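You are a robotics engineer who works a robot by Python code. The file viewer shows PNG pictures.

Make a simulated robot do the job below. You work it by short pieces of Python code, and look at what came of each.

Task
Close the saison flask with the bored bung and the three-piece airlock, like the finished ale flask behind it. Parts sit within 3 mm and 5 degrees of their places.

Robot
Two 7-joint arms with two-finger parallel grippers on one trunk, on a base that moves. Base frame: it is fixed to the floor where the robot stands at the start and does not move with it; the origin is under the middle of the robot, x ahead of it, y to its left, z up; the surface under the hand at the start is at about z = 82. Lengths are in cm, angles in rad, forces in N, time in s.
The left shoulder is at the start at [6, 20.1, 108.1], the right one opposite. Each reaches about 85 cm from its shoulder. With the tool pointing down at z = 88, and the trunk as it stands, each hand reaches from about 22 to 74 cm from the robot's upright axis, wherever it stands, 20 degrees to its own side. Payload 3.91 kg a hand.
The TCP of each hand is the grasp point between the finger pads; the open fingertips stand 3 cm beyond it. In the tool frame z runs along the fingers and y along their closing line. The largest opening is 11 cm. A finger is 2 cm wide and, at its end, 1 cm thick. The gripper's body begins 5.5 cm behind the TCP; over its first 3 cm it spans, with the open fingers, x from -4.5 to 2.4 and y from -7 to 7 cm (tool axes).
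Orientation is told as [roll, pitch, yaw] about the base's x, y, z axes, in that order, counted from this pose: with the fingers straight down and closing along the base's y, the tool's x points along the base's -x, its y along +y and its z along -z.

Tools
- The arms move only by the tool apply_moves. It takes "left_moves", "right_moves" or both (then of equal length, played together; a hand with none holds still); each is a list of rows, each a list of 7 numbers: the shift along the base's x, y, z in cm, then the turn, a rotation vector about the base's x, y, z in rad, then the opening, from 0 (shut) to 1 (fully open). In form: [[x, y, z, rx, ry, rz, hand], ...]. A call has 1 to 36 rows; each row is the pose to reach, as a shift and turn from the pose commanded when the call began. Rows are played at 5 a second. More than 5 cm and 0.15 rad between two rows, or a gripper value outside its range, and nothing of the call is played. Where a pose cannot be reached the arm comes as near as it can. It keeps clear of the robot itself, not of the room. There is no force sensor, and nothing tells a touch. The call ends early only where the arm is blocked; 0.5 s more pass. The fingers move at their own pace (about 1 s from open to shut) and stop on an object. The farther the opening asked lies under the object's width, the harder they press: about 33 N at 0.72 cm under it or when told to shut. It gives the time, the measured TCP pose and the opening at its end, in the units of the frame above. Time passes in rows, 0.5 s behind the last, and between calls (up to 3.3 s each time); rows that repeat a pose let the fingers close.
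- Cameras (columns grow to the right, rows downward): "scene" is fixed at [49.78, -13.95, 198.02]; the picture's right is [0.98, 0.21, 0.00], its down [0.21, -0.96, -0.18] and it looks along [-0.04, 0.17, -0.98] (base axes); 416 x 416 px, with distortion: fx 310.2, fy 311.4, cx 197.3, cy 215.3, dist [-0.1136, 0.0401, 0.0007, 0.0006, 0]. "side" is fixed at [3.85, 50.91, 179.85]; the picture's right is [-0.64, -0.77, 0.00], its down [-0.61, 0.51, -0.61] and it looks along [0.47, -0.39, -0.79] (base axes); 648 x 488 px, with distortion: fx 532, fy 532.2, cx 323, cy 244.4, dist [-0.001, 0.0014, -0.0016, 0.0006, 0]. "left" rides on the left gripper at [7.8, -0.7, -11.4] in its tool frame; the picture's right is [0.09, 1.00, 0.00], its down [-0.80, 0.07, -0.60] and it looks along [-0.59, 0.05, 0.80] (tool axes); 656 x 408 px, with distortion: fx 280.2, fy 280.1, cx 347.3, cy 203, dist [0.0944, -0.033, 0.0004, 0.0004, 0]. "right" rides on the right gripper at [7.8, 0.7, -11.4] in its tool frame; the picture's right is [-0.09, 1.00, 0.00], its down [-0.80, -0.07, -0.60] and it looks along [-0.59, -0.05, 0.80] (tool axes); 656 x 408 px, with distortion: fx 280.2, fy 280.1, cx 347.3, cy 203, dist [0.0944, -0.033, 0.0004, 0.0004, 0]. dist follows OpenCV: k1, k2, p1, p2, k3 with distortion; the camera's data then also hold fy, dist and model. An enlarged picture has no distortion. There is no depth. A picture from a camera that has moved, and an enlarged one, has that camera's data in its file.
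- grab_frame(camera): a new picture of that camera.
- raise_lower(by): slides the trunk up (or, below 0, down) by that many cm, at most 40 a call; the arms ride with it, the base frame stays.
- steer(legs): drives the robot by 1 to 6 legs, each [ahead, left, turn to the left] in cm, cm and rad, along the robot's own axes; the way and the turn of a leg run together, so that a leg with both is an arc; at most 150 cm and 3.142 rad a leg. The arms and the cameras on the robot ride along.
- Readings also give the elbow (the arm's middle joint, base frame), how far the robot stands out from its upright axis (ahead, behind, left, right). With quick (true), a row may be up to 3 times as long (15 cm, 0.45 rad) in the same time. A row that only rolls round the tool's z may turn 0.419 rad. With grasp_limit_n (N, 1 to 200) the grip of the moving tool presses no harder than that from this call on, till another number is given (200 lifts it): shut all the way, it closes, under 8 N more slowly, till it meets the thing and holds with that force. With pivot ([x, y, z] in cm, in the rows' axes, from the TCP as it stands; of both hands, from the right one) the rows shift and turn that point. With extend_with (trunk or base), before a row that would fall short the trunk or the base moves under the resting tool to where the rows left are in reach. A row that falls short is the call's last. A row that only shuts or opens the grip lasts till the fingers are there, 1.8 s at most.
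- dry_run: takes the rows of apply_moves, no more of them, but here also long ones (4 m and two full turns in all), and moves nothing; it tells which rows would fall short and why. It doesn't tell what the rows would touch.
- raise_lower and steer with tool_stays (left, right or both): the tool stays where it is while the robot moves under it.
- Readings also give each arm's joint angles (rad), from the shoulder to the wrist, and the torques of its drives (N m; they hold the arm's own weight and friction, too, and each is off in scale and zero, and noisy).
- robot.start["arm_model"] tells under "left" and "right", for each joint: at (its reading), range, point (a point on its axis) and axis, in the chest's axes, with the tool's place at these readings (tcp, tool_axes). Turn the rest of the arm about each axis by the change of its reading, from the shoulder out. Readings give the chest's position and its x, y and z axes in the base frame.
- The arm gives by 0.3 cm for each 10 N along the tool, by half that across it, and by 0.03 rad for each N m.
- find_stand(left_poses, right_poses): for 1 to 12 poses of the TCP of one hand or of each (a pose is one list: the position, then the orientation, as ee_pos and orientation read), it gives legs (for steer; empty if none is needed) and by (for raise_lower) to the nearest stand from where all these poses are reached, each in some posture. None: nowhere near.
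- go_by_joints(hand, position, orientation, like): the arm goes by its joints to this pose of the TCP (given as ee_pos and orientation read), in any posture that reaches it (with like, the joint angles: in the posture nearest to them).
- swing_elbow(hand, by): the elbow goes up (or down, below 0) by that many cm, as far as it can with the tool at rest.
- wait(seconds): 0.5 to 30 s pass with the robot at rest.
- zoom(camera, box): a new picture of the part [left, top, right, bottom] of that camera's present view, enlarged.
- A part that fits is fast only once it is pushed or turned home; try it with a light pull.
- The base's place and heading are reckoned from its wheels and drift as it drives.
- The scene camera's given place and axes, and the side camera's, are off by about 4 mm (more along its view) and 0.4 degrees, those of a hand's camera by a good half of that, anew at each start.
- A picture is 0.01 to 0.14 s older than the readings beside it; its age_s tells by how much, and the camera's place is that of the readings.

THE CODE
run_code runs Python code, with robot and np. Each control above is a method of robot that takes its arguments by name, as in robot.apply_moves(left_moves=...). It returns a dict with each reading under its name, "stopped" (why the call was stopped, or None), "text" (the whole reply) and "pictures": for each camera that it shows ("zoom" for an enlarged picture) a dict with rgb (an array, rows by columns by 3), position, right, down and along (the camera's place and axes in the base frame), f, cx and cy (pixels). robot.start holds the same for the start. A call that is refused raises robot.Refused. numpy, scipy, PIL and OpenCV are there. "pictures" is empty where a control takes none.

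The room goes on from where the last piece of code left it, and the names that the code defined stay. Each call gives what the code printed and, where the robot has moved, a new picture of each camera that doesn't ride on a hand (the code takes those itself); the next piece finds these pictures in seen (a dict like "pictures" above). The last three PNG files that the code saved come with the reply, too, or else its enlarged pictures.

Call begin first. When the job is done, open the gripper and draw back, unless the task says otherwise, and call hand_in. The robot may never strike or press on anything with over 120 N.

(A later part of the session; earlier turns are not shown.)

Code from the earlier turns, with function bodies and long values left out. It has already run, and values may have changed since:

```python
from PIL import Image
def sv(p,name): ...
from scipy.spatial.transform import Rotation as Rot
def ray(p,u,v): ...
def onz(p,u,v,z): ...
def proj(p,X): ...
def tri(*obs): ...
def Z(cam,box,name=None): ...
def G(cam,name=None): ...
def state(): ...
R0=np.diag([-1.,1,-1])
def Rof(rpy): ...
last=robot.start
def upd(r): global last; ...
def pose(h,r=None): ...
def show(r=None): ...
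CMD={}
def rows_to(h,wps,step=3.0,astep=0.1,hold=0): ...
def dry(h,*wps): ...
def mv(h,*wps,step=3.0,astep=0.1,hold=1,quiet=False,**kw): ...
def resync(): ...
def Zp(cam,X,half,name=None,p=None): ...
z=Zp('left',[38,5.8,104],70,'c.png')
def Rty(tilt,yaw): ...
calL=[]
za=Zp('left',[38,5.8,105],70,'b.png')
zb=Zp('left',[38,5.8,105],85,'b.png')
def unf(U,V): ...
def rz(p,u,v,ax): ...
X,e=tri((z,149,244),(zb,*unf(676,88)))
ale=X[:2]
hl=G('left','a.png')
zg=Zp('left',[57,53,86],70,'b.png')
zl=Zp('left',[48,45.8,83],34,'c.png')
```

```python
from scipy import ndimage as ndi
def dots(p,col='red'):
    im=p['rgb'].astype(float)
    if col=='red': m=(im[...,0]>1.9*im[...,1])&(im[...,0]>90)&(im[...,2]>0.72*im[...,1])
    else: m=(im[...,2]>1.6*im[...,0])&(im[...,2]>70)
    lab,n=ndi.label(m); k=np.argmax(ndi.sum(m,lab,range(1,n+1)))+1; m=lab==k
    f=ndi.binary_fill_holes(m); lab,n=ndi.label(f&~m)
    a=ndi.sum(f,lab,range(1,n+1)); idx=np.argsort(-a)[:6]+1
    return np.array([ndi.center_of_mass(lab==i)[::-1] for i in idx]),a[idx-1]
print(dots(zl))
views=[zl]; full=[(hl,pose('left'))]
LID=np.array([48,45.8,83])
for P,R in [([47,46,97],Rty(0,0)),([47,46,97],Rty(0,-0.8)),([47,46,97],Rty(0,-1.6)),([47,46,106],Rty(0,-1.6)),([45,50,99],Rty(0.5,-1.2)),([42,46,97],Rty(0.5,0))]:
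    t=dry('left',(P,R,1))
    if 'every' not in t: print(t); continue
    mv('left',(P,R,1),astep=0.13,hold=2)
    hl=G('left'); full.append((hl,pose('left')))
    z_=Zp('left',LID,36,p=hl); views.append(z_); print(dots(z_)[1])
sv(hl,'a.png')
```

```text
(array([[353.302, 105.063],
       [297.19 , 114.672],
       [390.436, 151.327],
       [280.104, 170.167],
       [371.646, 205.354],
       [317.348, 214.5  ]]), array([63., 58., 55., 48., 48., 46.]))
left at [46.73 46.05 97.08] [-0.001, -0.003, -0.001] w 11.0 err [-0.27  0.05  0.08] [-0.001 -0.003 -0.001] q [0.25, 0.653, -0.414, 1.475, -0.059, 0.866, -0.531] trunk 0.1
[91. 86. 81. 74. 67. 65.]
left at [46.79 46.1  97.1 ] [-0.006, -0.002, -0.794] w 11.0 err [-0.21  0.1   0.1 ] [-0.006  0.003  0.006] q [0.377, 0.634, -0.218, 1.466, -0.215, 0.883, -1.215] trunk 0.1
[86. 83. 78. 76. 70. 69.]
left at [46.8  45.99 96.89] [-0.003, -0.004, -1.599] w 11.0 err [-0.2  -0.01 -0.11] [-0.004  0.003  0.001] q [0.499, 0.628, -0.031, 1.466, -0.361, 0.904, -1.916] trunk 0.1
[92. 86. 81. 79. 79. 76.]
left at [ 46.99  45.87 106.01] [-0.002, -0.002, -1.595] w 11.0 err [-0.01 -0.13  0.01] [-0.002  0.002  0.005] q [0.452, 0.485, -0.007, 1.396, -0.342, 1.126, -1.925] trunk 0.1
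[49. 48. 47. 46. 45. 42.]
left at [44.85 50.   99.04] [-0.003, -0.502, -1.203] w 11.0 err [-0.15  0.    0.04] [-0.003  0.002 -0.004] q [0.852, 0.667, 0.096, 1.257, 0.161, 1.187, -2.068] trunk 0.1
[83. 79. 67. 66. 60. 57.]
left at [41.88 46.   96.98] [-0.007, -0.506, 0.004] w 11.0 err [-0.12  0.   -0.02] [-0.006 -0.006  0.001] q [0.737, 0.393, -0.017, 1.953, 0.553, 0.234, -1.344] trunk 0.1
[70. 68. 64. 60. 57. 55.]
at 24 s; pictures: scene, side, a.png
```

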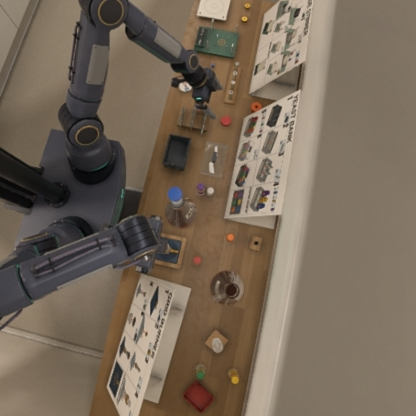

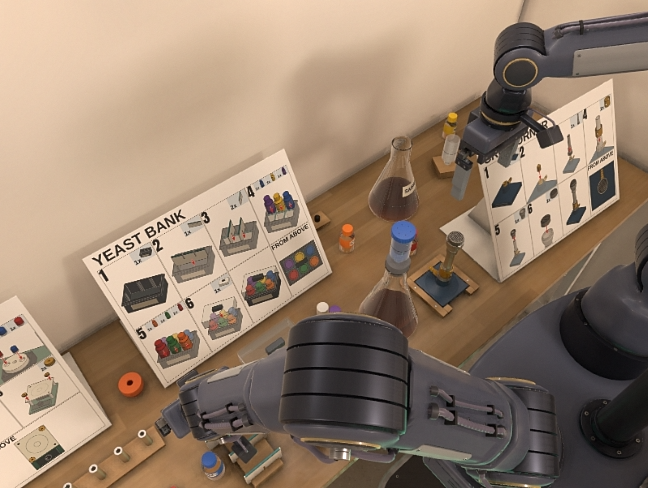

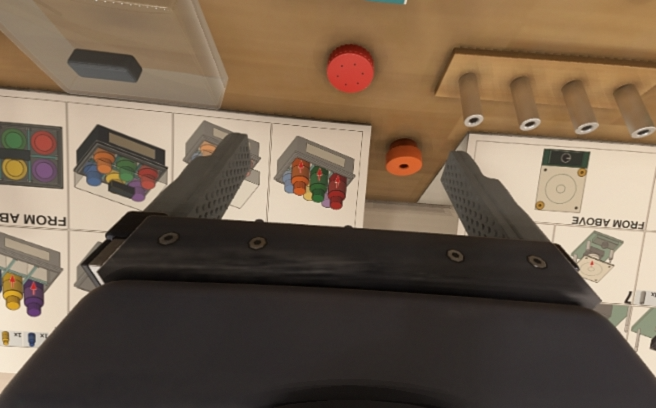

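```python
from scipy.optimize import least_squares
def corr(p,d):
    q=dict(p); M=np.stack([p['right'],p['down'],p['along']],1)
    U,_,Vt=np.linalg.svd(M); M=U@Vt
    q['position']=np.array(p['position'])+M@d[:3]
    M2=M@Rot.from_rotvec(d[3:]).as_matrix()
    q['right'],q['down'],q['along']=M2.T
    return q
D=[dots(v)[0] for v in views]
def res(x,prior=True):
    d=x[:6]; c=x[6:9]; r,ph=x[9:11]
    P=c+r*np.stack([np.cos(ph+np.arange(6)*np.pi/3),np.sin(ph+np.arange(6)*np.pi/3),np.zeros(6)],1)
    out=[]
    for v,dd in zip(views,D):
        q=corr(v,d); uv=proj(q,P); dist=np.linalg.norm(c-q['position'])
        m=uv.mean(0)-dd.mean(0)
        a=uv-uv.mean(0); b=dd-dd.mean(0)
        j=np.argmin(np.linalg.norm(a[:,None]-b[None],axis=2),1)
        out+=list(m/v['f']*dist/0.04)+list(((a-b[j])/0.5).ravel())
    out+=list(d[:3]/0.25)+list(d[3:]/0.005)
    return np.array(out)
best=min((least_squares(res,np.r_[np.zeros(6),48,45.8,83,1.1,ph]) for ph in (0,0.35,0.7)),key=lambda s:s.cost)
print(best.x,best.cost)
print(best.fun[:-6].reshape(len(views),-1)[:,:2]*0.04)
print(np.sqrt(np.diag(np.linalg.inv(best.jac.T@best.jac))))
for v in views:
    p,R=v['tcp']; M=R.as_matrix()@R0
    print(M.T@(v['position']-p), M.T@v['along'])
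```

```text
[-0.032  0.42  -0.047  0.002 -0.001 -0.003 47.485 45.863 83.126  1.104  0.773] 18.570530437875853
[[ 0.042  0.049]
 [ 0.001 -0.07 ]
 [ 0.017  0.104]
 [ 0.041  0.047]
 [-0.072 -0.102]
 [-0.018  0.033]
 [-0.    -0.046]]
[0.072 0.089 0.163 0.002 0.003 0.004 0.024 0.021 0.079 0.008 0.004]
[  7.855  -0.759 -11.533] [-0.591  0.049  0.805]
[  7.845  -0.709 -11.523] [-0.592  0.048  0.805]
[  7.827  -0.835 -11.311] [-0.592  0.051  0.804]
[  7.837  -0.777 -11.339] [-0.592  0.053  0.804]
[  7.802  -0.742 -11.424] [-0.595  0.052  0.802]
[  7.853  -0.771 -11.426] [-0.592  0.053  0.804]
[  7.794  -0.701 -11.54 ] [-0.593  0.051  0.804]
at 24 s; pictures: none, as the robot has not moved
```

```python
DL=best.x[:6].copy()
r=robot.grab_frame(camera='left'); print(r.keys())
r=upd(robot.wait(seconds=1)); show()
p=G('left'); P,R=pose('left'); M=R.as_matrix()@R0; print(M.T@(p['position']-P))
zq=Zp('left',[59,54,86],80,'a.png')
zf=Z('left',[200,95,490,275],'b.png')
for q,nm in ((zf,'nom'),(corr(zf,DL),'cor')):
    print(nm,proj(q,[P+M@np.array([sx,sy*5.5,3]) for sy in(-1,1) for sx in (-0.7,0,0.7)]))
```

```text
dict_keys(['stopped', 'text', 'taken', 'pictures'])
left [41.88, 45.99, 96.99] [-0.007, -0.506, 0.004] w 11.0 q [0.737, 0.393, -0.017, 1.953, 0.553, 0.234, -1.346] elbow [15.66, 38.79, 140.91]
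right [36.29, -10.29, 117.45] [-0.002, 0.002, 0.001] w 11.01 q [-0.419, 0.208, 0.115, 1.841, -0.337, 1.297, 0.658] elbow [12.47, -28.88, 146.62]
base [0.13, -0.45, -0.004] trunk [-58.9, 0.1] t 25.1
[  7.785  -0.691 -11.535]
nom [[116.635 160.107]
 [113.48  135.295]
 [110.158 109.167]
 [540.107 192.221]
 [547.636 169.044]
 [555.552 144.68 ]]
cor [[119.415 144.72 ]
 [116.422 119.581]
 [113.27   93.117]
 [541.408 178.609]
 [548.993 155.14 ]
 [556.965 130.475]]
at 25 s; pictures: scene, side, a.png, b.png
```

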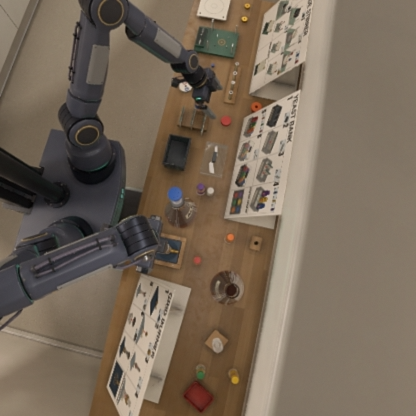

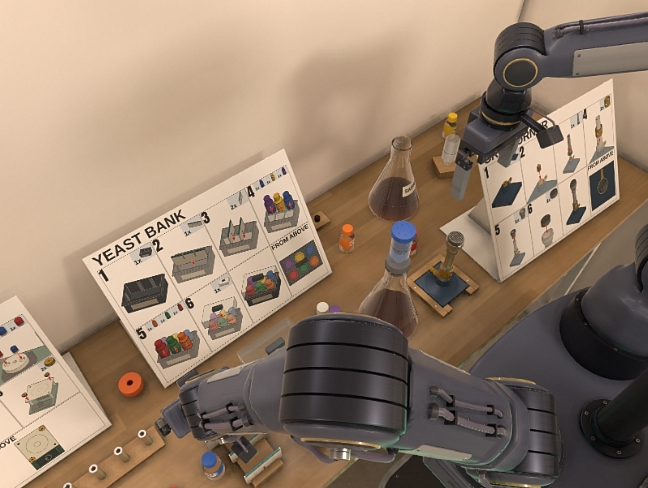

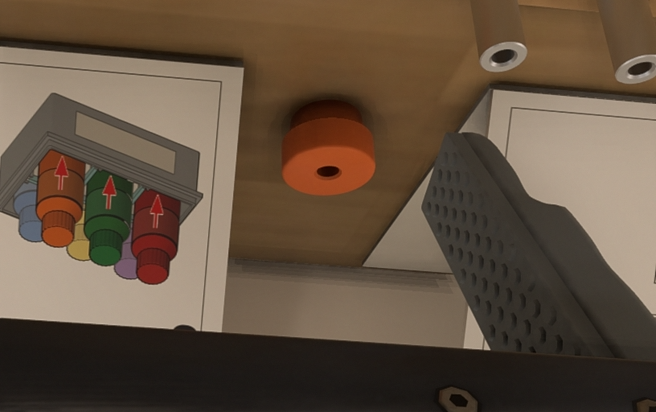

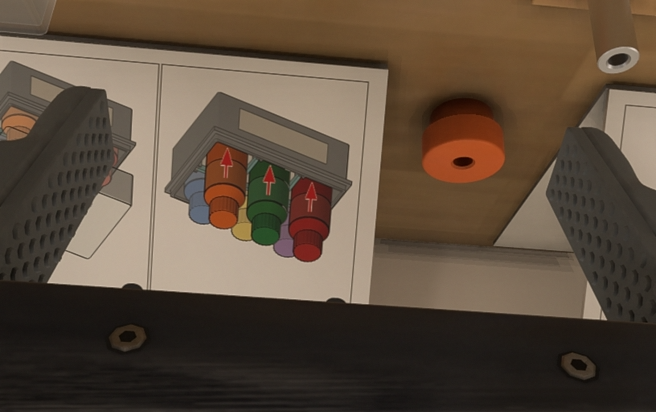

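```python
DL=np.array([-0.03,0.28,-0.05,0.0,-0.001,-0.002])
a=corr(zg,DL); b=corr(zq,DL)
print('bung',tri((a,337.5,210),(b,328,171)))
print('yeast corner',tri((a,246,103),(b,243,67)))
print('b2 corner',tri((a,483,123),(b,492,89)))
f0=corr(full[0][0],DL); f6=corr(full[-1][0],DL)
print('standoff1',tri((f0,423,106),(f6,475,120)))
print('standoff2',tri((f0,465,109),(f6,531,124)))
sc=G('scene'); sd=G('side')
print('b2 top right',tri((sc,301,69),(sd,14,296)))
for i,n in ((3,'a.png'),(5,'b.png')): sv(full[i][0],n)
z_=Z('side',[0,240,260,436],'c.png')
```

```text
bung (array([58.187, 53.433, 84.967]), [0.01, 0.01])
yeast corner (array([54.28 , 48.792, 82.62 ]), [0.02, 0.02])
b2 corner (array([54.407, 59.882, 82.457]), [0.05, 0.05])
standoff1 (array([46.886, 55.996, 87.477]), [0.08, 0.08])
standoff2 (array([46.885, 60.446, 87.468]), [0.07, 0.07])
b2 top right (array([ 70.843,  59.583, 106.281]), [0.65, 0.65])
at 25 s; pictures: a.png, b.png, c.png
```

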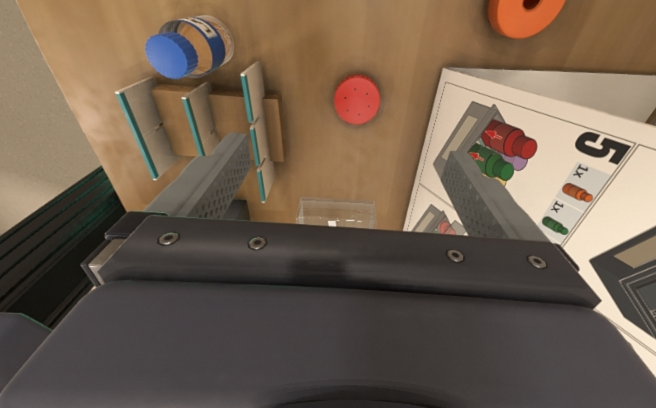

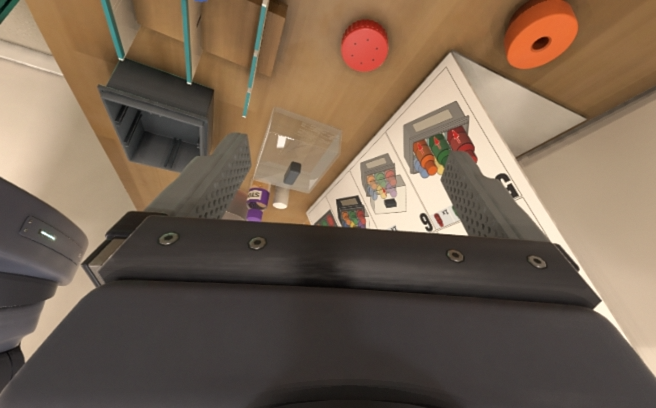

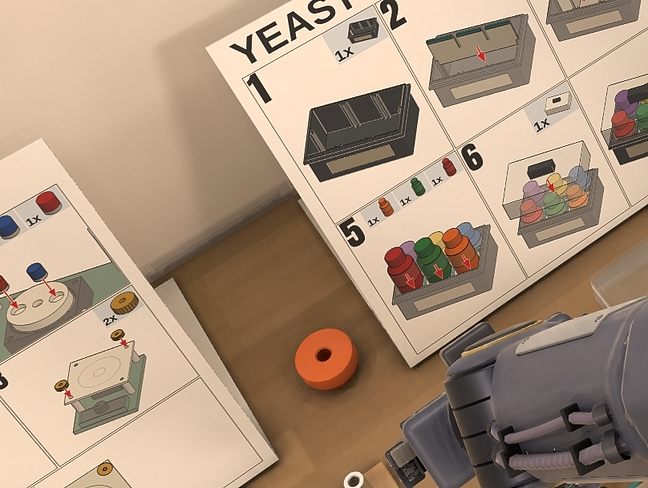

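```python
BUNG=np.array([58.19,53.43,85.0])
Ry=Rty(0,1.48)
print(dry('left',([46,48,104],Rty(0,0),0.65),([50,53.4,104],Ry,0.65),([58.2,53.4,100],Ry,0.65),([58.2,53.4,86.7],Ry,0.65)))
print(robot.find_stand(left_poses=[[60.7,-18,104,0,0,0],[60.7,-18,118,0,0,0],[61,-37.3,92,0,0,0]])['text'])
```

```text
every row is in reach
legs: [[7.5, -30.0, 0.0], [0.0, 0.0, -0.262]]
by: 0.0
at 25 s; pictures: scene, side
```

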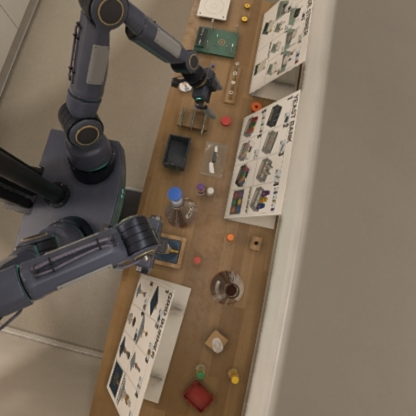

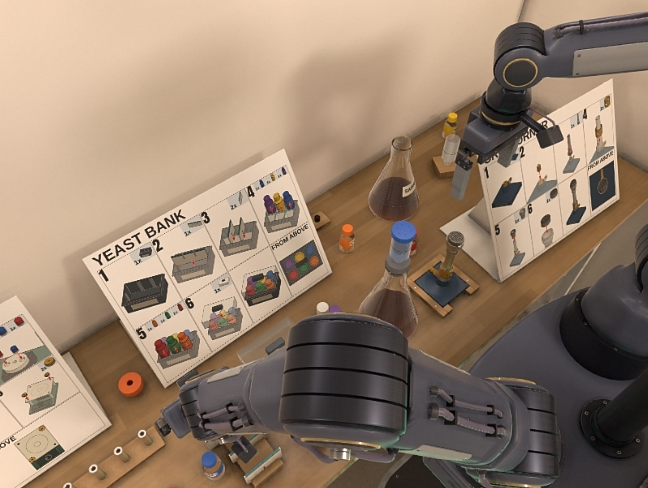

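```python
mv('left',([44,48,104],Rty(0,0),0.65),([48,53.4,104],Ry,0.65),astep=0.12)
mv('left',([58.2,53.5,99],Ry,0.65),step=2,hold=2)
hl=G('left','a.png')
zz=Zp('left',[58.2,53.4,86],60,'b.png')
z_=Z('side',[0,220,260,416],'c.png')
```

```text
left at [ 47.76  53.19 104.01] [0.002, 0.001, 1.476] w 7.22 err [-0.24 -0.21  0.01] [-0.001  0.002 -0.004] q [0.11, 0.766, -0.92, 1.175, 0.368, 1.183, 0.592] trunk 0.1
left at [57.94 53.4  99.15] [-0.005, 0.001, 1.485] w 7.22 err [-0.26 -0.1   0.15] [-0.001 -0.005  0.005] q [0.279, 1.079, -0.824, 0.648, 0.443, 1.347, 0.771] trunk 0.1
at 32 s; pictures: scene, side, a.png, b.png, c.png
```

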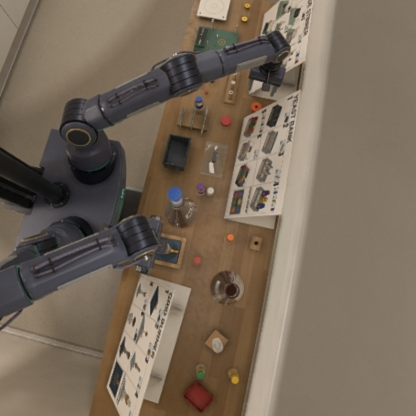

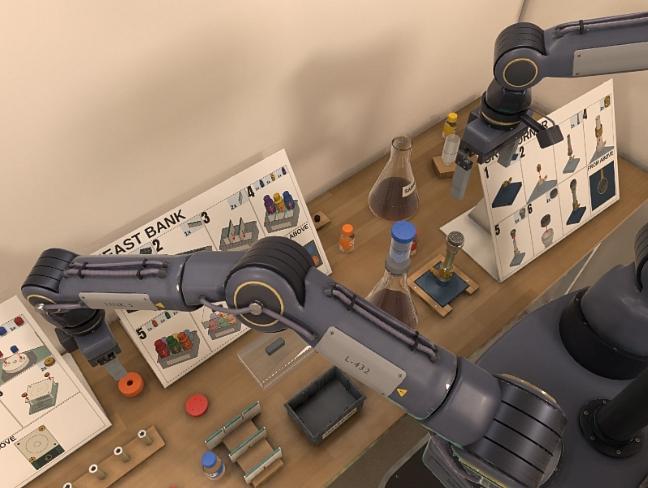

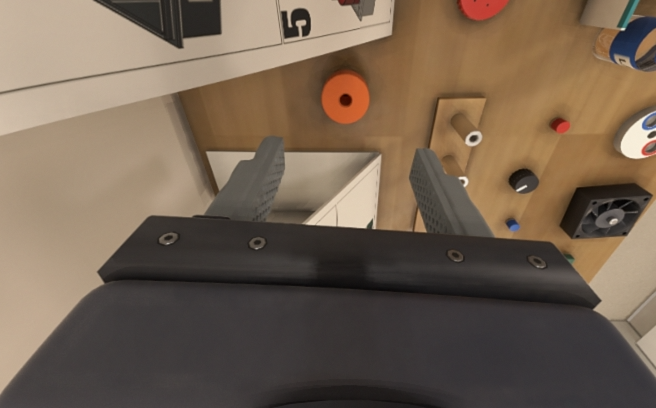

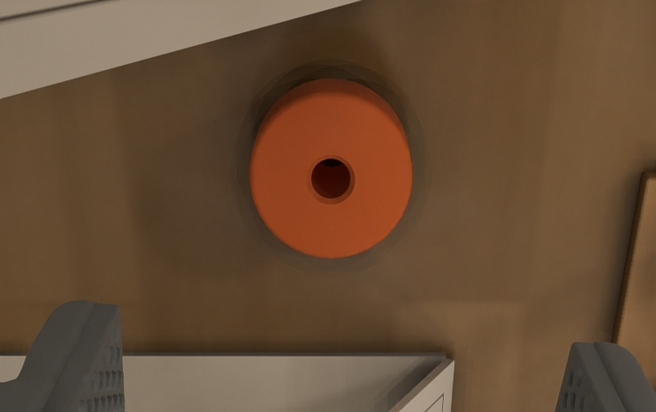

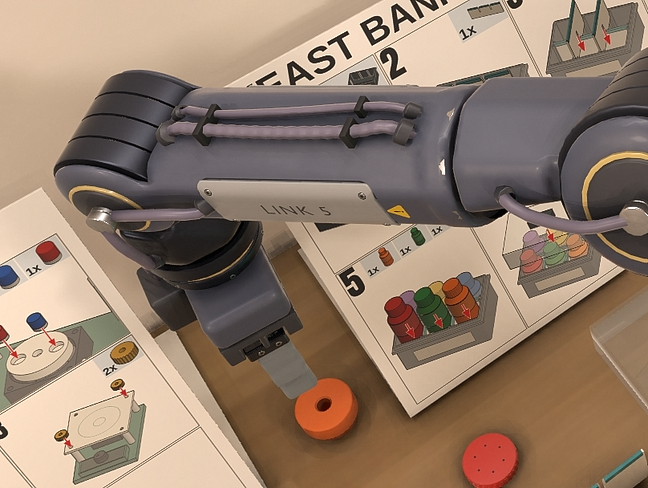

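```python
c=corr(zz,DL)
print(tri((a,337.5,210),(b,328,171),(c,331,179)), onz(c,331,179,85.0))
print('radius',np.linalg.norm(onz(c,250,175,84.9)-onz(c,412,180,84.9))/2,'hole',np.linalg.norm(onz(c,307,178,85)-onz(c,355,180,85))/2,np.linalg.norm(onz(c,312,178,84.9)-onz(c,350,180,84.9))/2)
mv('left',([58.4,53.5,90.5],Ry,0.6),step=1.5,hold=2)
hl=G('left','a.png')
zz=Zp('left',[58.2,53.4,86],60,'b.png')
z_=Z('side',[20,260,220,410],'c.png')
```

```text
(array([58.185, 53.413, 84.963]), [0.03, 0.01, 0.04]) [58.183 53.36  85.   ]
radius 2.138880454168911 hole 0.6320806990765719 0.5025558878085139
left at [58.05 53.57 90.52] [0.002, 0.002, 1.487] w 6.59 err [-0.35  0.07  0.02] [-0.002  0.002  0.007] q [0.339, 1.229, -0.829, 0.627, 0.515, 1.227, 0.754] trunk 0.1
at 34 s; pictures: scene, side, a.png, b.png, c.png
```

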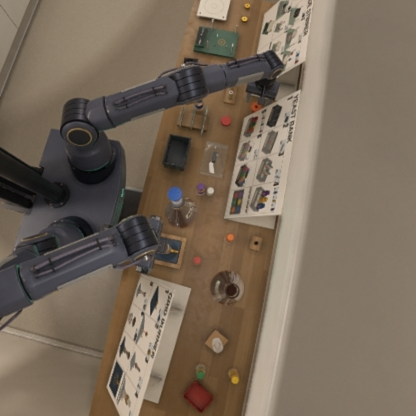

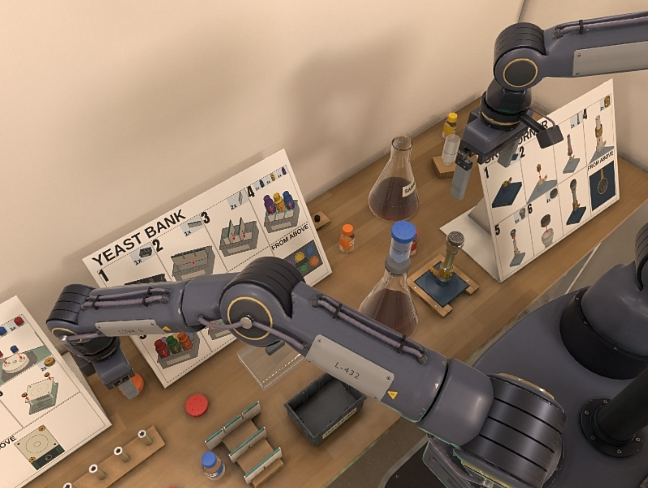

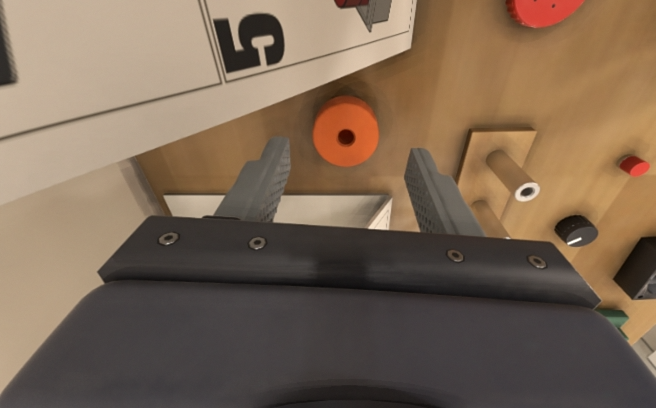

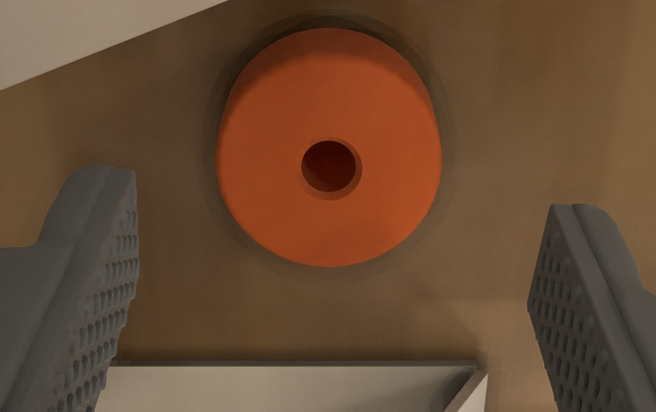

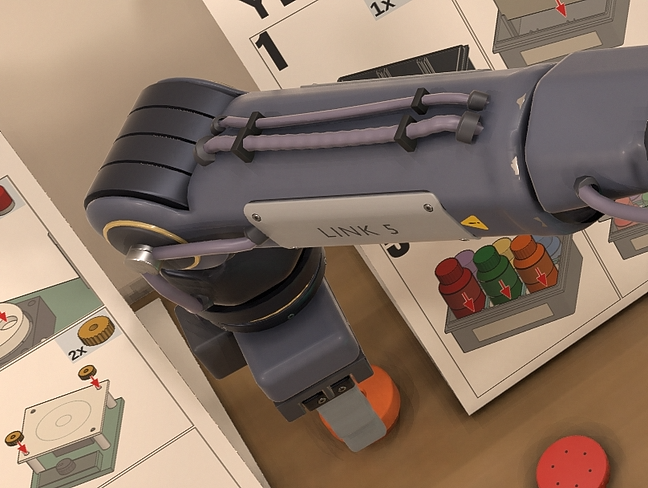

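```python
CMD['left'][0]=CMD['left'][0]+np.array([-0.27,0.0,0.03])
c=corr(zz,DL); print(onz(c,331,168,84.97))
mv('left',([58.2,53.4,86.7],Ry,0.6),step=1.0,hold=2)
hl=G('left','a.png')
zz=Zp('left',[58.2,53.4,85],60,'b.png')
z_=Z('side',[20,260,220,410],'c.png')
```

```text
[58.179 53.469 84.97 ]
left at [58.25 53.41 86.82] [0.002, 0.002, 1.487] w 6.59 err [0.05 0.01 0.12] [-0.002  0.002  0.007] q [0.372, 1.299, -0.81, 0.588, 0.52, 1.185, 0.764] trunk 0.1
at 35 s; pictures: scene, side, a.png, b.png, c.png
```

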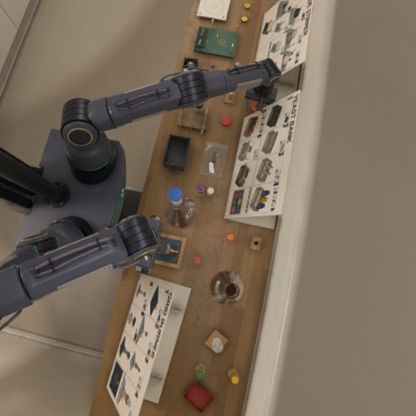

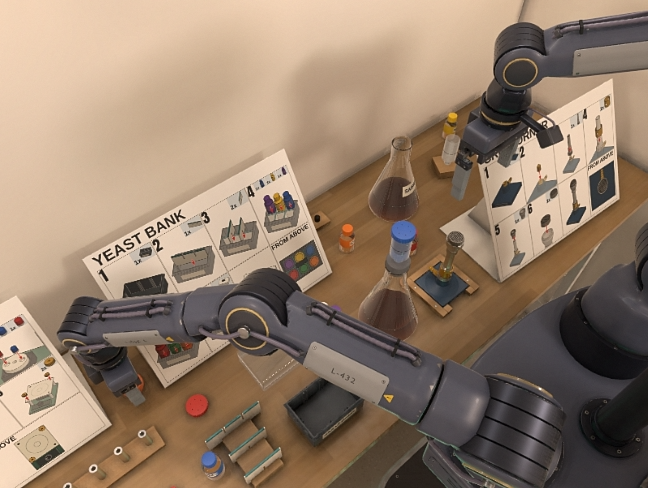

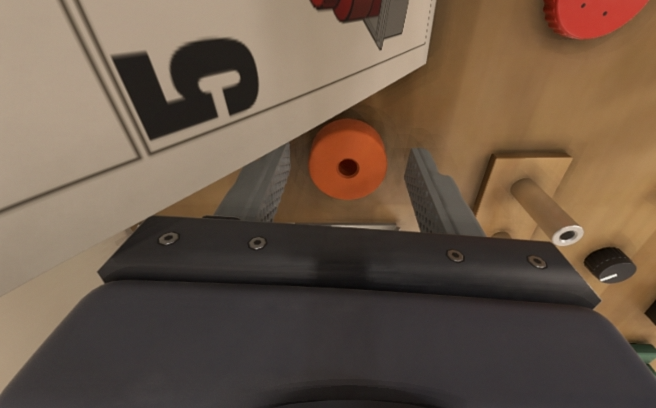

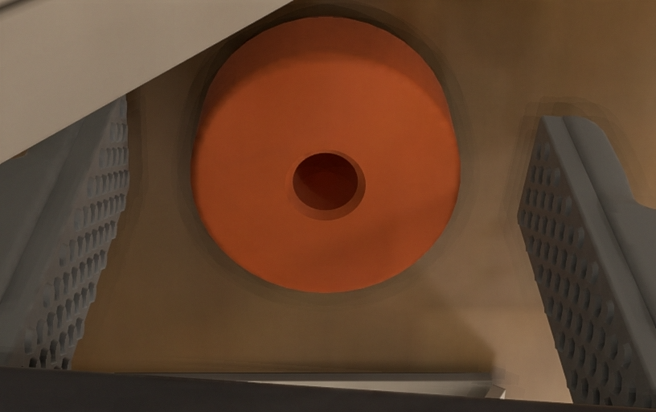

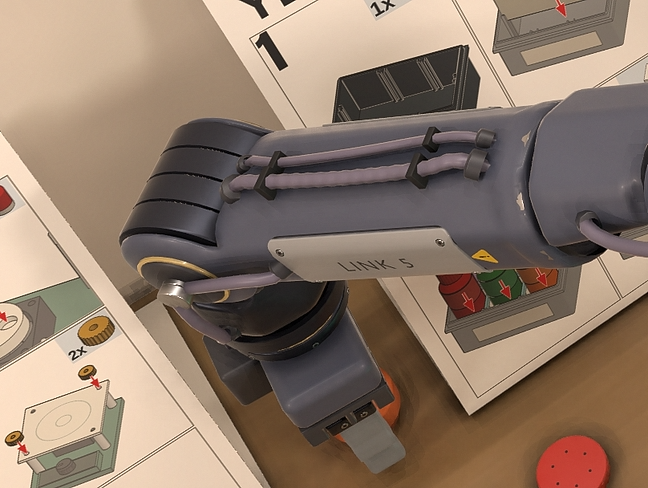

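```python
mv('left',([58.25,53.4,86.6],Ry,0.45),hold=1)
mv('left',(None,None,0.0),hold=3,grasp_limit_n=30)
zz0=Zp('left',[58.2,53.4,85],60,'a.png')
mv('left',([58.2,53.4,91],Ry,0),step=1.0,hold=2)
TB=[280,105,420,193]
zz1=Z('left',[260,110,440,222],'b.png')
```

```text
left at [58.32 53.39 86.68] [0.003, -0.006, 1.486] w 4.93 err [ 0.07 -0.01  0.08] [0.006 0.002 0.006] q [0.367, 1.3, -0.813, 0.59, 0.517, 1.18, 0.77] trunk 0.1
left at [58.25 53.34 86.54] [0.0, -0.004, 1.485] w 4.14 err [ 0.   -0.06 -0.06] [ 0.004 -0.     0.005] q [0.365, 1.297, -0.812, 0.6, 0.518, 1.171, 0.764] trunk 0.1
left at [58.31 53.45 91.09] [0.0, -0.005, 1.485] w 4.14 err [0.11 0.05 0.09] [ 0.005 -0.     0.005] q [0.332, 1.218, -0.819, 0.632, 0.496, 1.225, 0.764] trunk 0.1
at 38 s; pictures: scene, side, a.png, b.png
```

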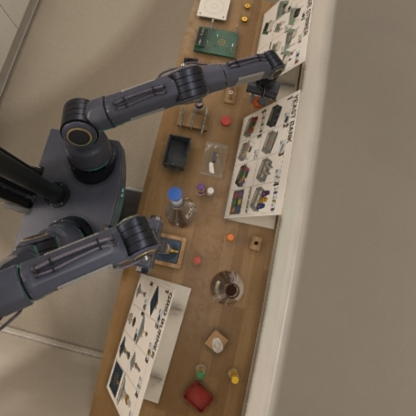

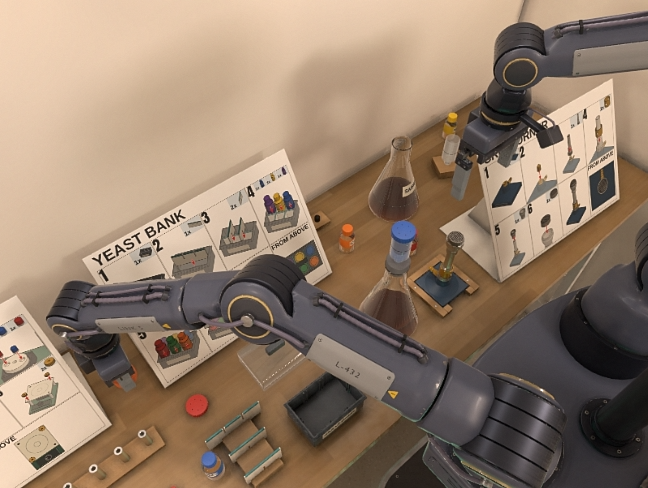

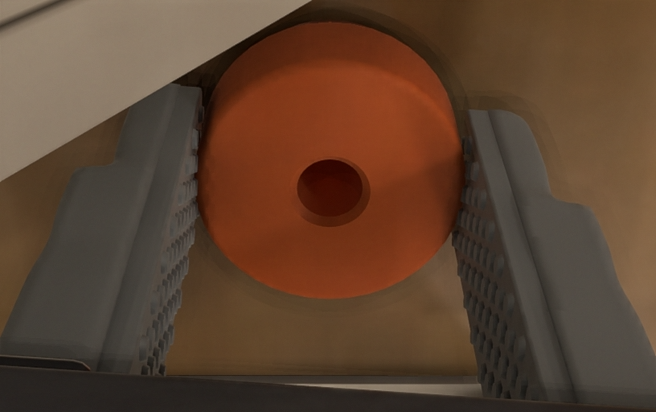

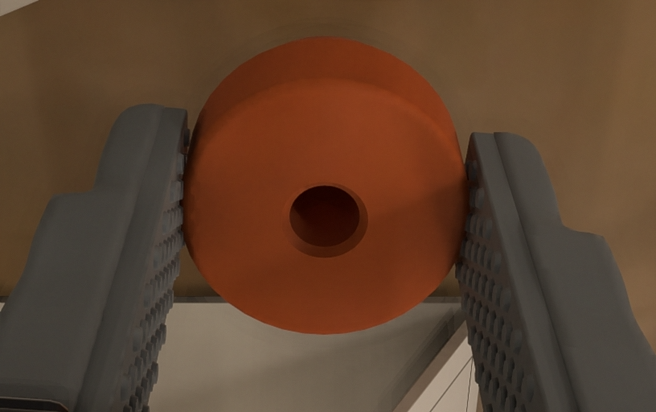

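```python
mv('left',([58.2,53.4,100],Ry,0),([48,50,106],Ry,0),step=2)
mv('left',([42,30,121],Rty(0,0),0),astep=0.1)
Z('scene',[0,130,200,330],'a.png'); Z('scene',[0,236,180,416],'b.png'); Z('side',[360,200,648,417],'c.png')
show(); print(last['stands out'])
```

```text
left at [ 47.92  49.89 105.87] [0.0, -0.005, 1.485] w 4.14 err [-0.08 -0.11 -0.13] [ 0.005 -0.     0.005] q [-0.016, 0.717, -0.96, 1.258, 0.335, 1.171, 0.66] trunk 0.1
left at [ 41.99  29.98 121.15] [0.0, 0.001, 0.005] w 4.14 err [-0.01 -0.02  0.15] [-0.     0.001  0.005] q [-0.66, 0.192, -0.773, 1.571, -0.22, 1.398, -0.065] trunk 0.1
left [41.99, 29.98, 121.15] [0.0, 0.001, 0.005] w 4.14 q [-0.66, 0.192, -0.773, 1.571, -0.22, 1.398, -0.065] elbow [11.25, 27.6, 147.08]
right [36.31, -10.34, 117.44] [0.0, 0.002, 0.001] w 11.01 q [-0.419, 0.208, 0.115, 1.841, -0.337, 1.295, 0.658] elbow [12.55, -29.01, 146.52]
base [0.13, -0.45, -0.004] trunk [-58.9, 0.1] t 44.5
[46.5, 28.7, 35.6, 36.0]
at 45 s; pictures: scene, side, a.png, b.png, c.png
```

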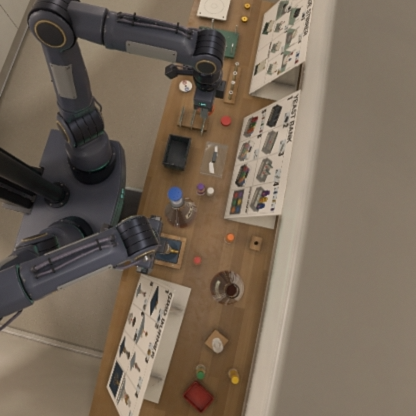

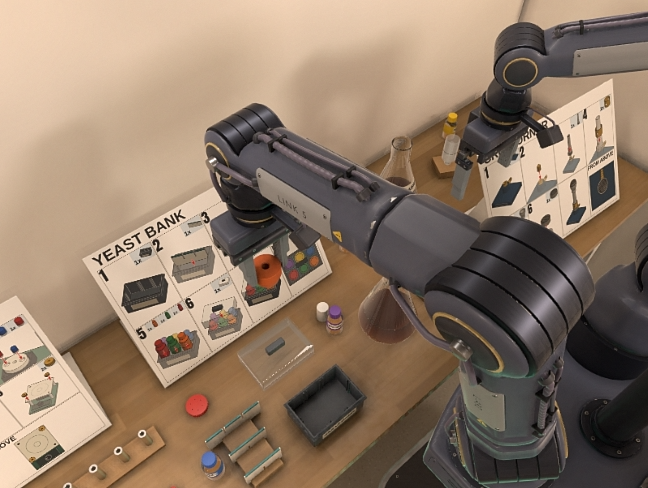

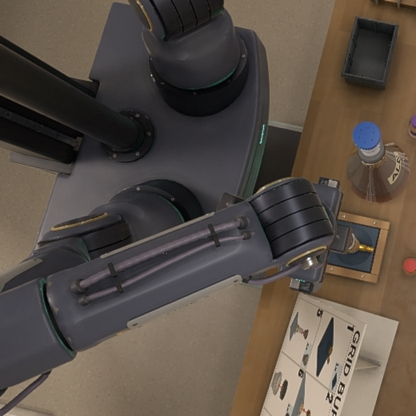

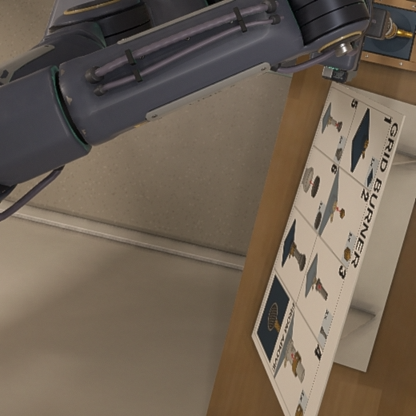

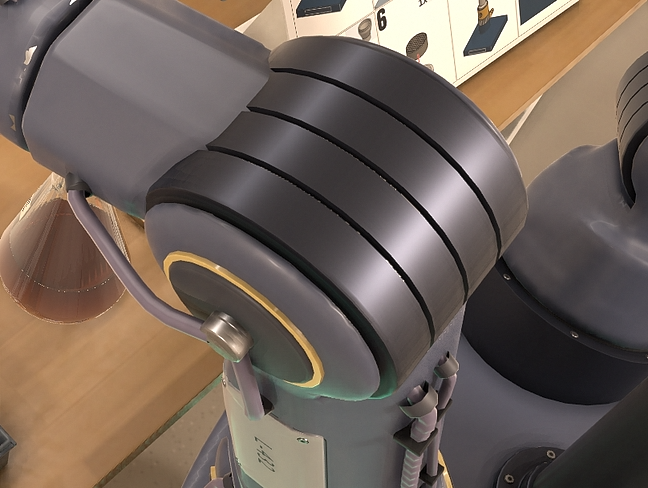

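```python
zw=Z('scene',[0,236,180,416])
print(onz(zw,130,230,0),onz(zw,240,257,0),onz(zw,130,243,10))
print(tri((corr(za,DL),583,135),(sd,512,48)) )
for dy in (18,24,30):
  for zt in (104,116,120):
    print(dy,zt,dry('left',([60.7,-18+dy,121],Rty(0,0),0),([60.7,-18+dy,zt],Rty(0,0),0))[:150])
```

```text
[-30.737 -75.452   0.   ] [  1.689 -75.889   0.   ] [-25.704 -75.516  10.   ]
(array([  85.418, -100.399,   78.716]), [1.58, 1.58])
18 104 every row is in reach
18 116 every row is in reach
18 120 every row is in reach
24 104 every row is in reach
24 116 every row is in reach
24 120 every row is in reach
30 104 every row is in reach
30 116 every row is in reach
30 120 every row is in reach
at 45 s; pictures: scene, side, 135_zoom.png
```

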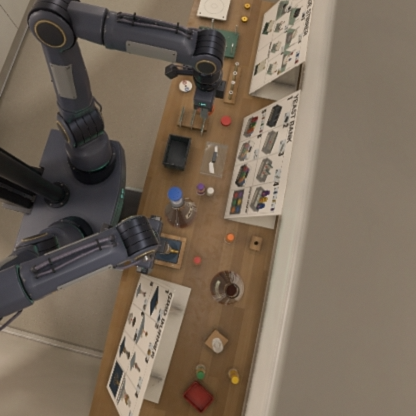

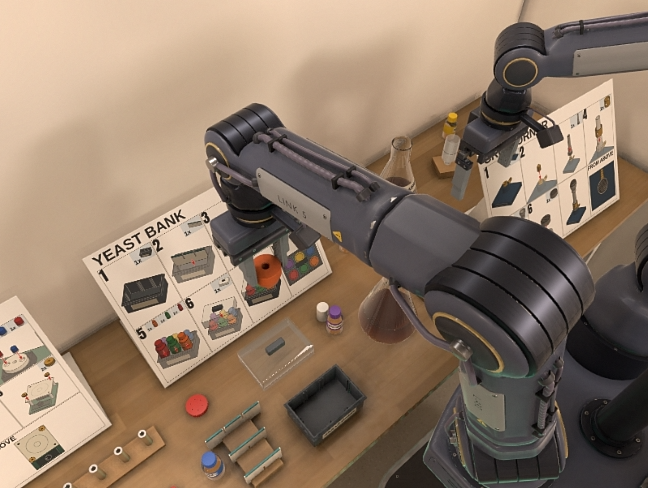

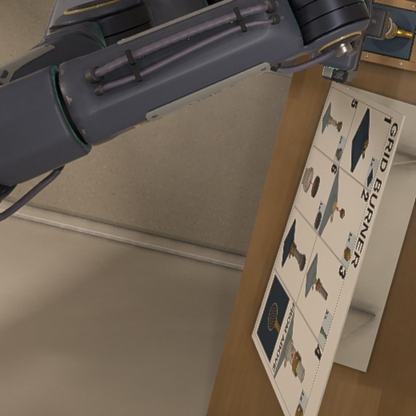

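```python
X,e=tri((corr(zb,DL),*unf(532,365)),(zw,406,114)); print('burner board top',X,e)
assert X[2]<111
r=upd(robot.steer(legs=[[0,-22,0]])); print(r['text']); resync()
hl=G('left','a.png'); hr=G('right','b.png')
```

```text
burner board top [ 44.286 -20.307 108.173] [0.5, 0.5]
t: 46.3
left_ee_pos: [42.11, 8.05, 121.02]
left_orientation: [0.002, 0.001, 0.008]
left_gripper_width: 4.14
left_joint angles: [-0.656, 0.194, -0.773, 1.569, -0.218, 1.396, -0.066]
left_joint torques: [-3.73, -3.26, 2.24, -6.17, 0.16, 0.06, 0.02]
left_elbow: [11.2, 5.55, 147.01]
right_ee_pos: [36.33, -32.49, 117.43]
right_orientation: [-0.002, 0.002, 0.004]
right_gripper_width: 11.01
right_joint angles: [-0.419, 0.208, 0.117, 1.841, -0.335, 1.295, 0.658]
right_joint torques: [-1.17, -5.85, 1.26, -5.85, -0.19, 0.07, -0.1]
right_elbow: [12.8, -51.01, 146.85]
trunk travel left (down, up): [-58.9, 0.1]
robot x, y, heading: [0.25, -21.98, 0.008]
stands out: [46.5, 28.7, 35.8, 35.9]
chest position: [0.29, -22.1, 114.48]
chest axes: [[1.0, 0.0027, -0.0014], [-0.0027, 1.0, -0.0015], [0.0014, 0.0015, 1.0]]
at 46 s; pictures: scene, side, a.png, b.png
```

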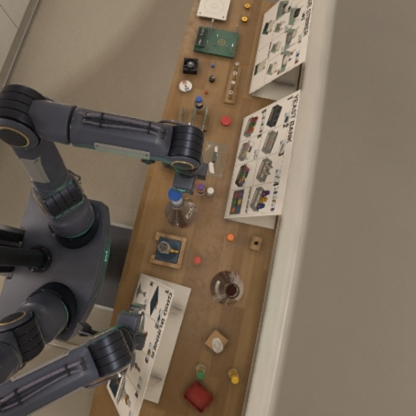

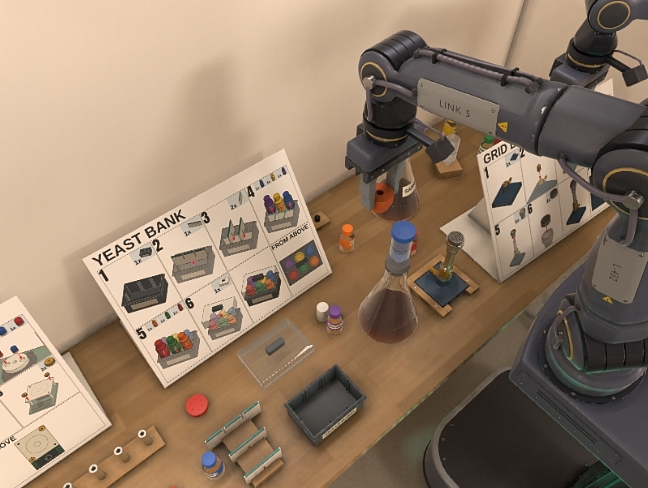

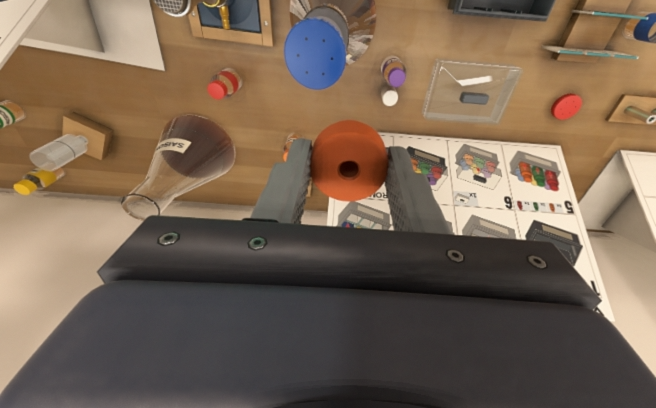

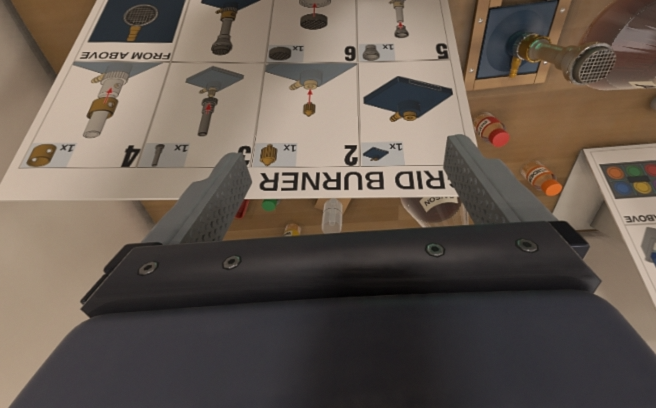

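```python
I=Rty(0,0)
mv('left',([55,-14,121],I,0),([60,-18,116],I,0),step=2.5,hold=2)
hl=G('left','a.png')
m1=Zp('left',[60.2,-18,101.6],45,'b.png',p=hl)
show()
print(dry('right',([50,-38,120],Rty(0,0.8),1),([57,-38,118],Rty(0.5,1.4),1),([58,-35,109],Rty(0.95,1.45),1)))
```

```text
left at [ 59.88 -17.92 115.87] [0.0, -0.006, -0.003] w 4.14 err [-0.12  0.08 -0.13] [-0.    -0.006 -0.003] q [-0.604, 0.981, -0.559, 0.796, 0.115, 1.527, 0.236] trunk 0.1
left [59.88, -17.92, 115.87] [0.0, -0.006, -0.003] w 4.14 q [-0.604, 0.981, -0.559, 0.796, 0.115, 1.527, 0.236] elbow [29.24, -10.67, 137.7]
right [36.39, -32.71, 117.48] [0.0, 0.002, 0.004] w 11.01 q [-0.419, 0.204, 0.117, 1.843, -0.337, 1.295, 0.66] elbow [12.27, -50.92, 146.63]
base [0.25, -21.99, 0.008] trunk [-58.9, 0.1] t 50.6
every row is in reach
at 51 s; pictures: scene, side, a.png, b.png
```

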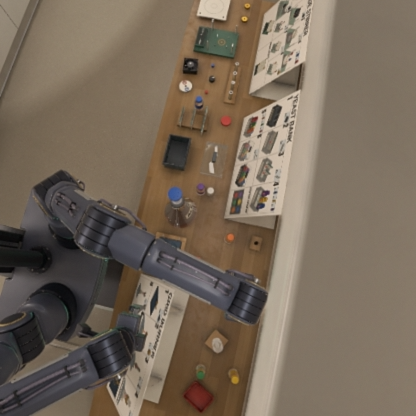

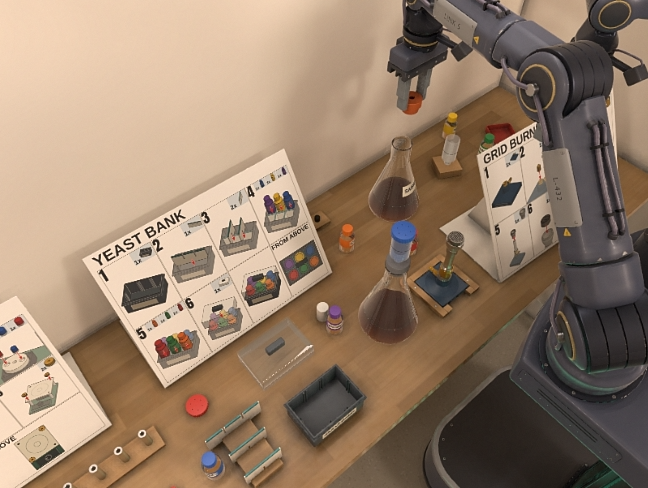

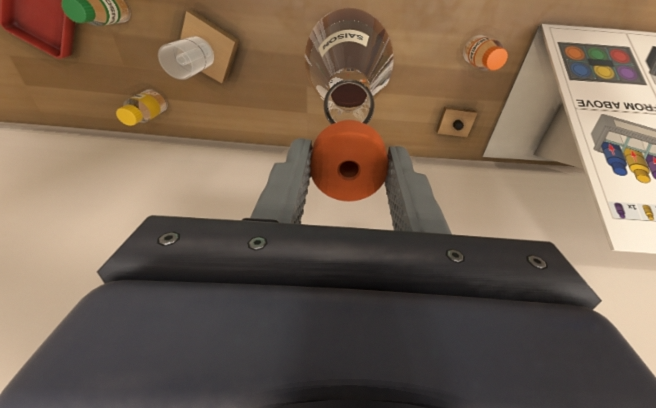

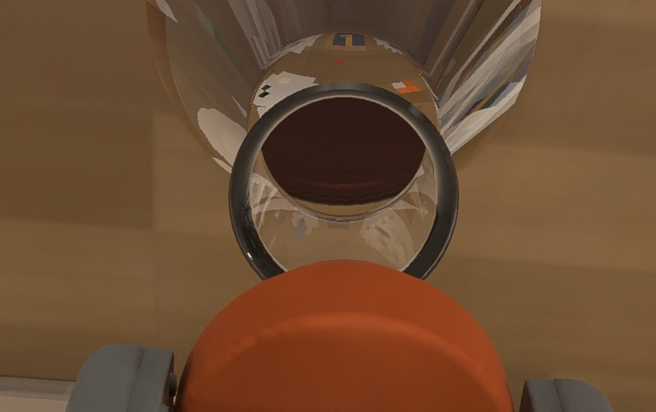

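```python
mv('right',([50,-38,121],Rty(0,0.8),1)); print(last['right_elbow'],last['stands out'])
mv('right',([58,-38,118],Rty(0.5,1.4),1)); print(last['right_elbow'],last['stands out'])
hr=G('right','a.png')
```

```text
right at [ 49.84 -38.07 121.14] [0.0, 0.0, 0.797] w 11.01 err [-0.16 -0.07  0.14] [ 0.     0.    -0.003] q [-0.195, 0.457, 0.155, 1.318, -0.4, 1.496, -0.403] trunk 0.1
[20.85, -50.22, 144.1] [64.3, 28.7, 29.7, 35.3]
right at [ 57.91 -38.19 118.24] [-0.002, -0.503, 1.406] w 11.01 err [-0.09 -0.19  0.24] [ 0.003 -0.002  0.005] q [0.169, 0.621, 0.38, 1.15, -0.089, 1.299, -1.264] trunk 0.1
[25.66, -54.98, 138.98] [64.8, 28.7, 29.7, 40.1]
at 56 s; pictures: scene, side, a.png
```

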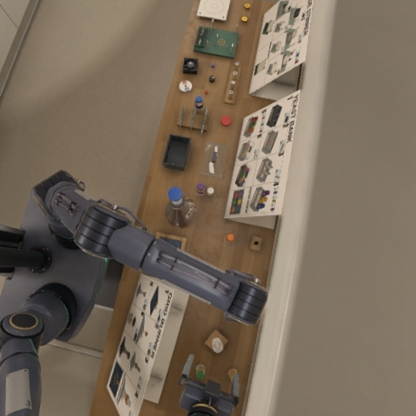

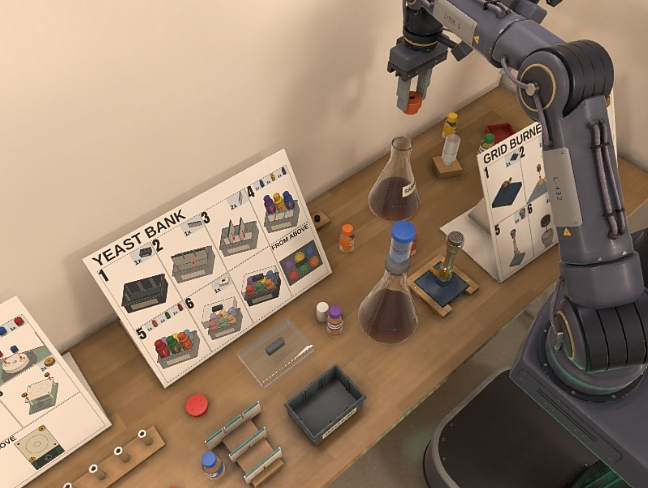

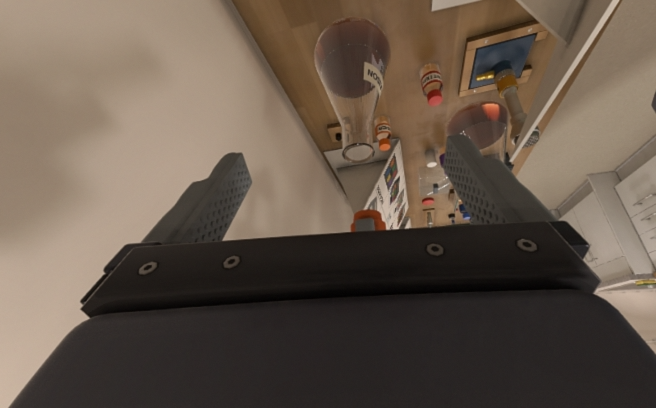

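```python
mv('right',([59,-36,112],Rty(0.85,1.5),1)); print(last['right_elbow'],last['stands out'])
mv('right',([59,-33,106.5],Rty(1.1,1.5),1),step=2); print(last['right_elbow'],last['stands out'])
m1c=corr(m1,DL); print('mouth from above',onz(m1c,344,194,101.55))
mv('left',([60,-18,109.5],I,0),step=1.5,hold=2)
hr=G('right','a.png')
v1=Zp('right',[60,-18,104],50,p=hr)
def up(p,name,s=2):
    im=Image.fromarray(p['rgb'][::-1,::-1]); im.resize((im.width*s,im.height*s),Image.LANCZOS).save(name)
up(v1,'b.png')
m2=Zp('left',[60.2,-18,104],50,'c.png')
```

```text
right at [ 58.85 -36.03 111.95] [0.007, -0.852, 1.493] w 11.01 err [-0.15 -0.03 -0.05] [ 0.002  0.004 -0.002] q [0.386, 0.78, 0.534, 1.225, 0.147, 1.15, -1.56] trunk 0.1
[28.09, -59.06, 134.3] [65.7, 28.7, 29.7, 44.5]
right at [ 58.82 -32.99 106.53] [-0.003, -1.1, 1.509] w 11.01 err [-0.18  0.01  0.03] [-0.    -0.001  0.006] q [0.511, 0.96, 0.648, 1.3, 0.278, 1.016, -1.77] trunk 0.1
[30.38, -61.65, 128.19] [65.6, 28.7, 29.7, 47.5]
mouth from above [ 60.302 -17.73  101.55 ]
left at [ 60.01 -18.04 109.46] [0.0, -0.006, -0.003] w 4.14 err [ 0.01 -0.04 -0.04] [-0.    -0.006 -0.003] q [-0.597, 1.012, -0.543, 0.948, 0.117, 1.346, 0.23] trunk 0.1
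at 60 s; pictures: scene, side, a.png, b.png, c.png
```

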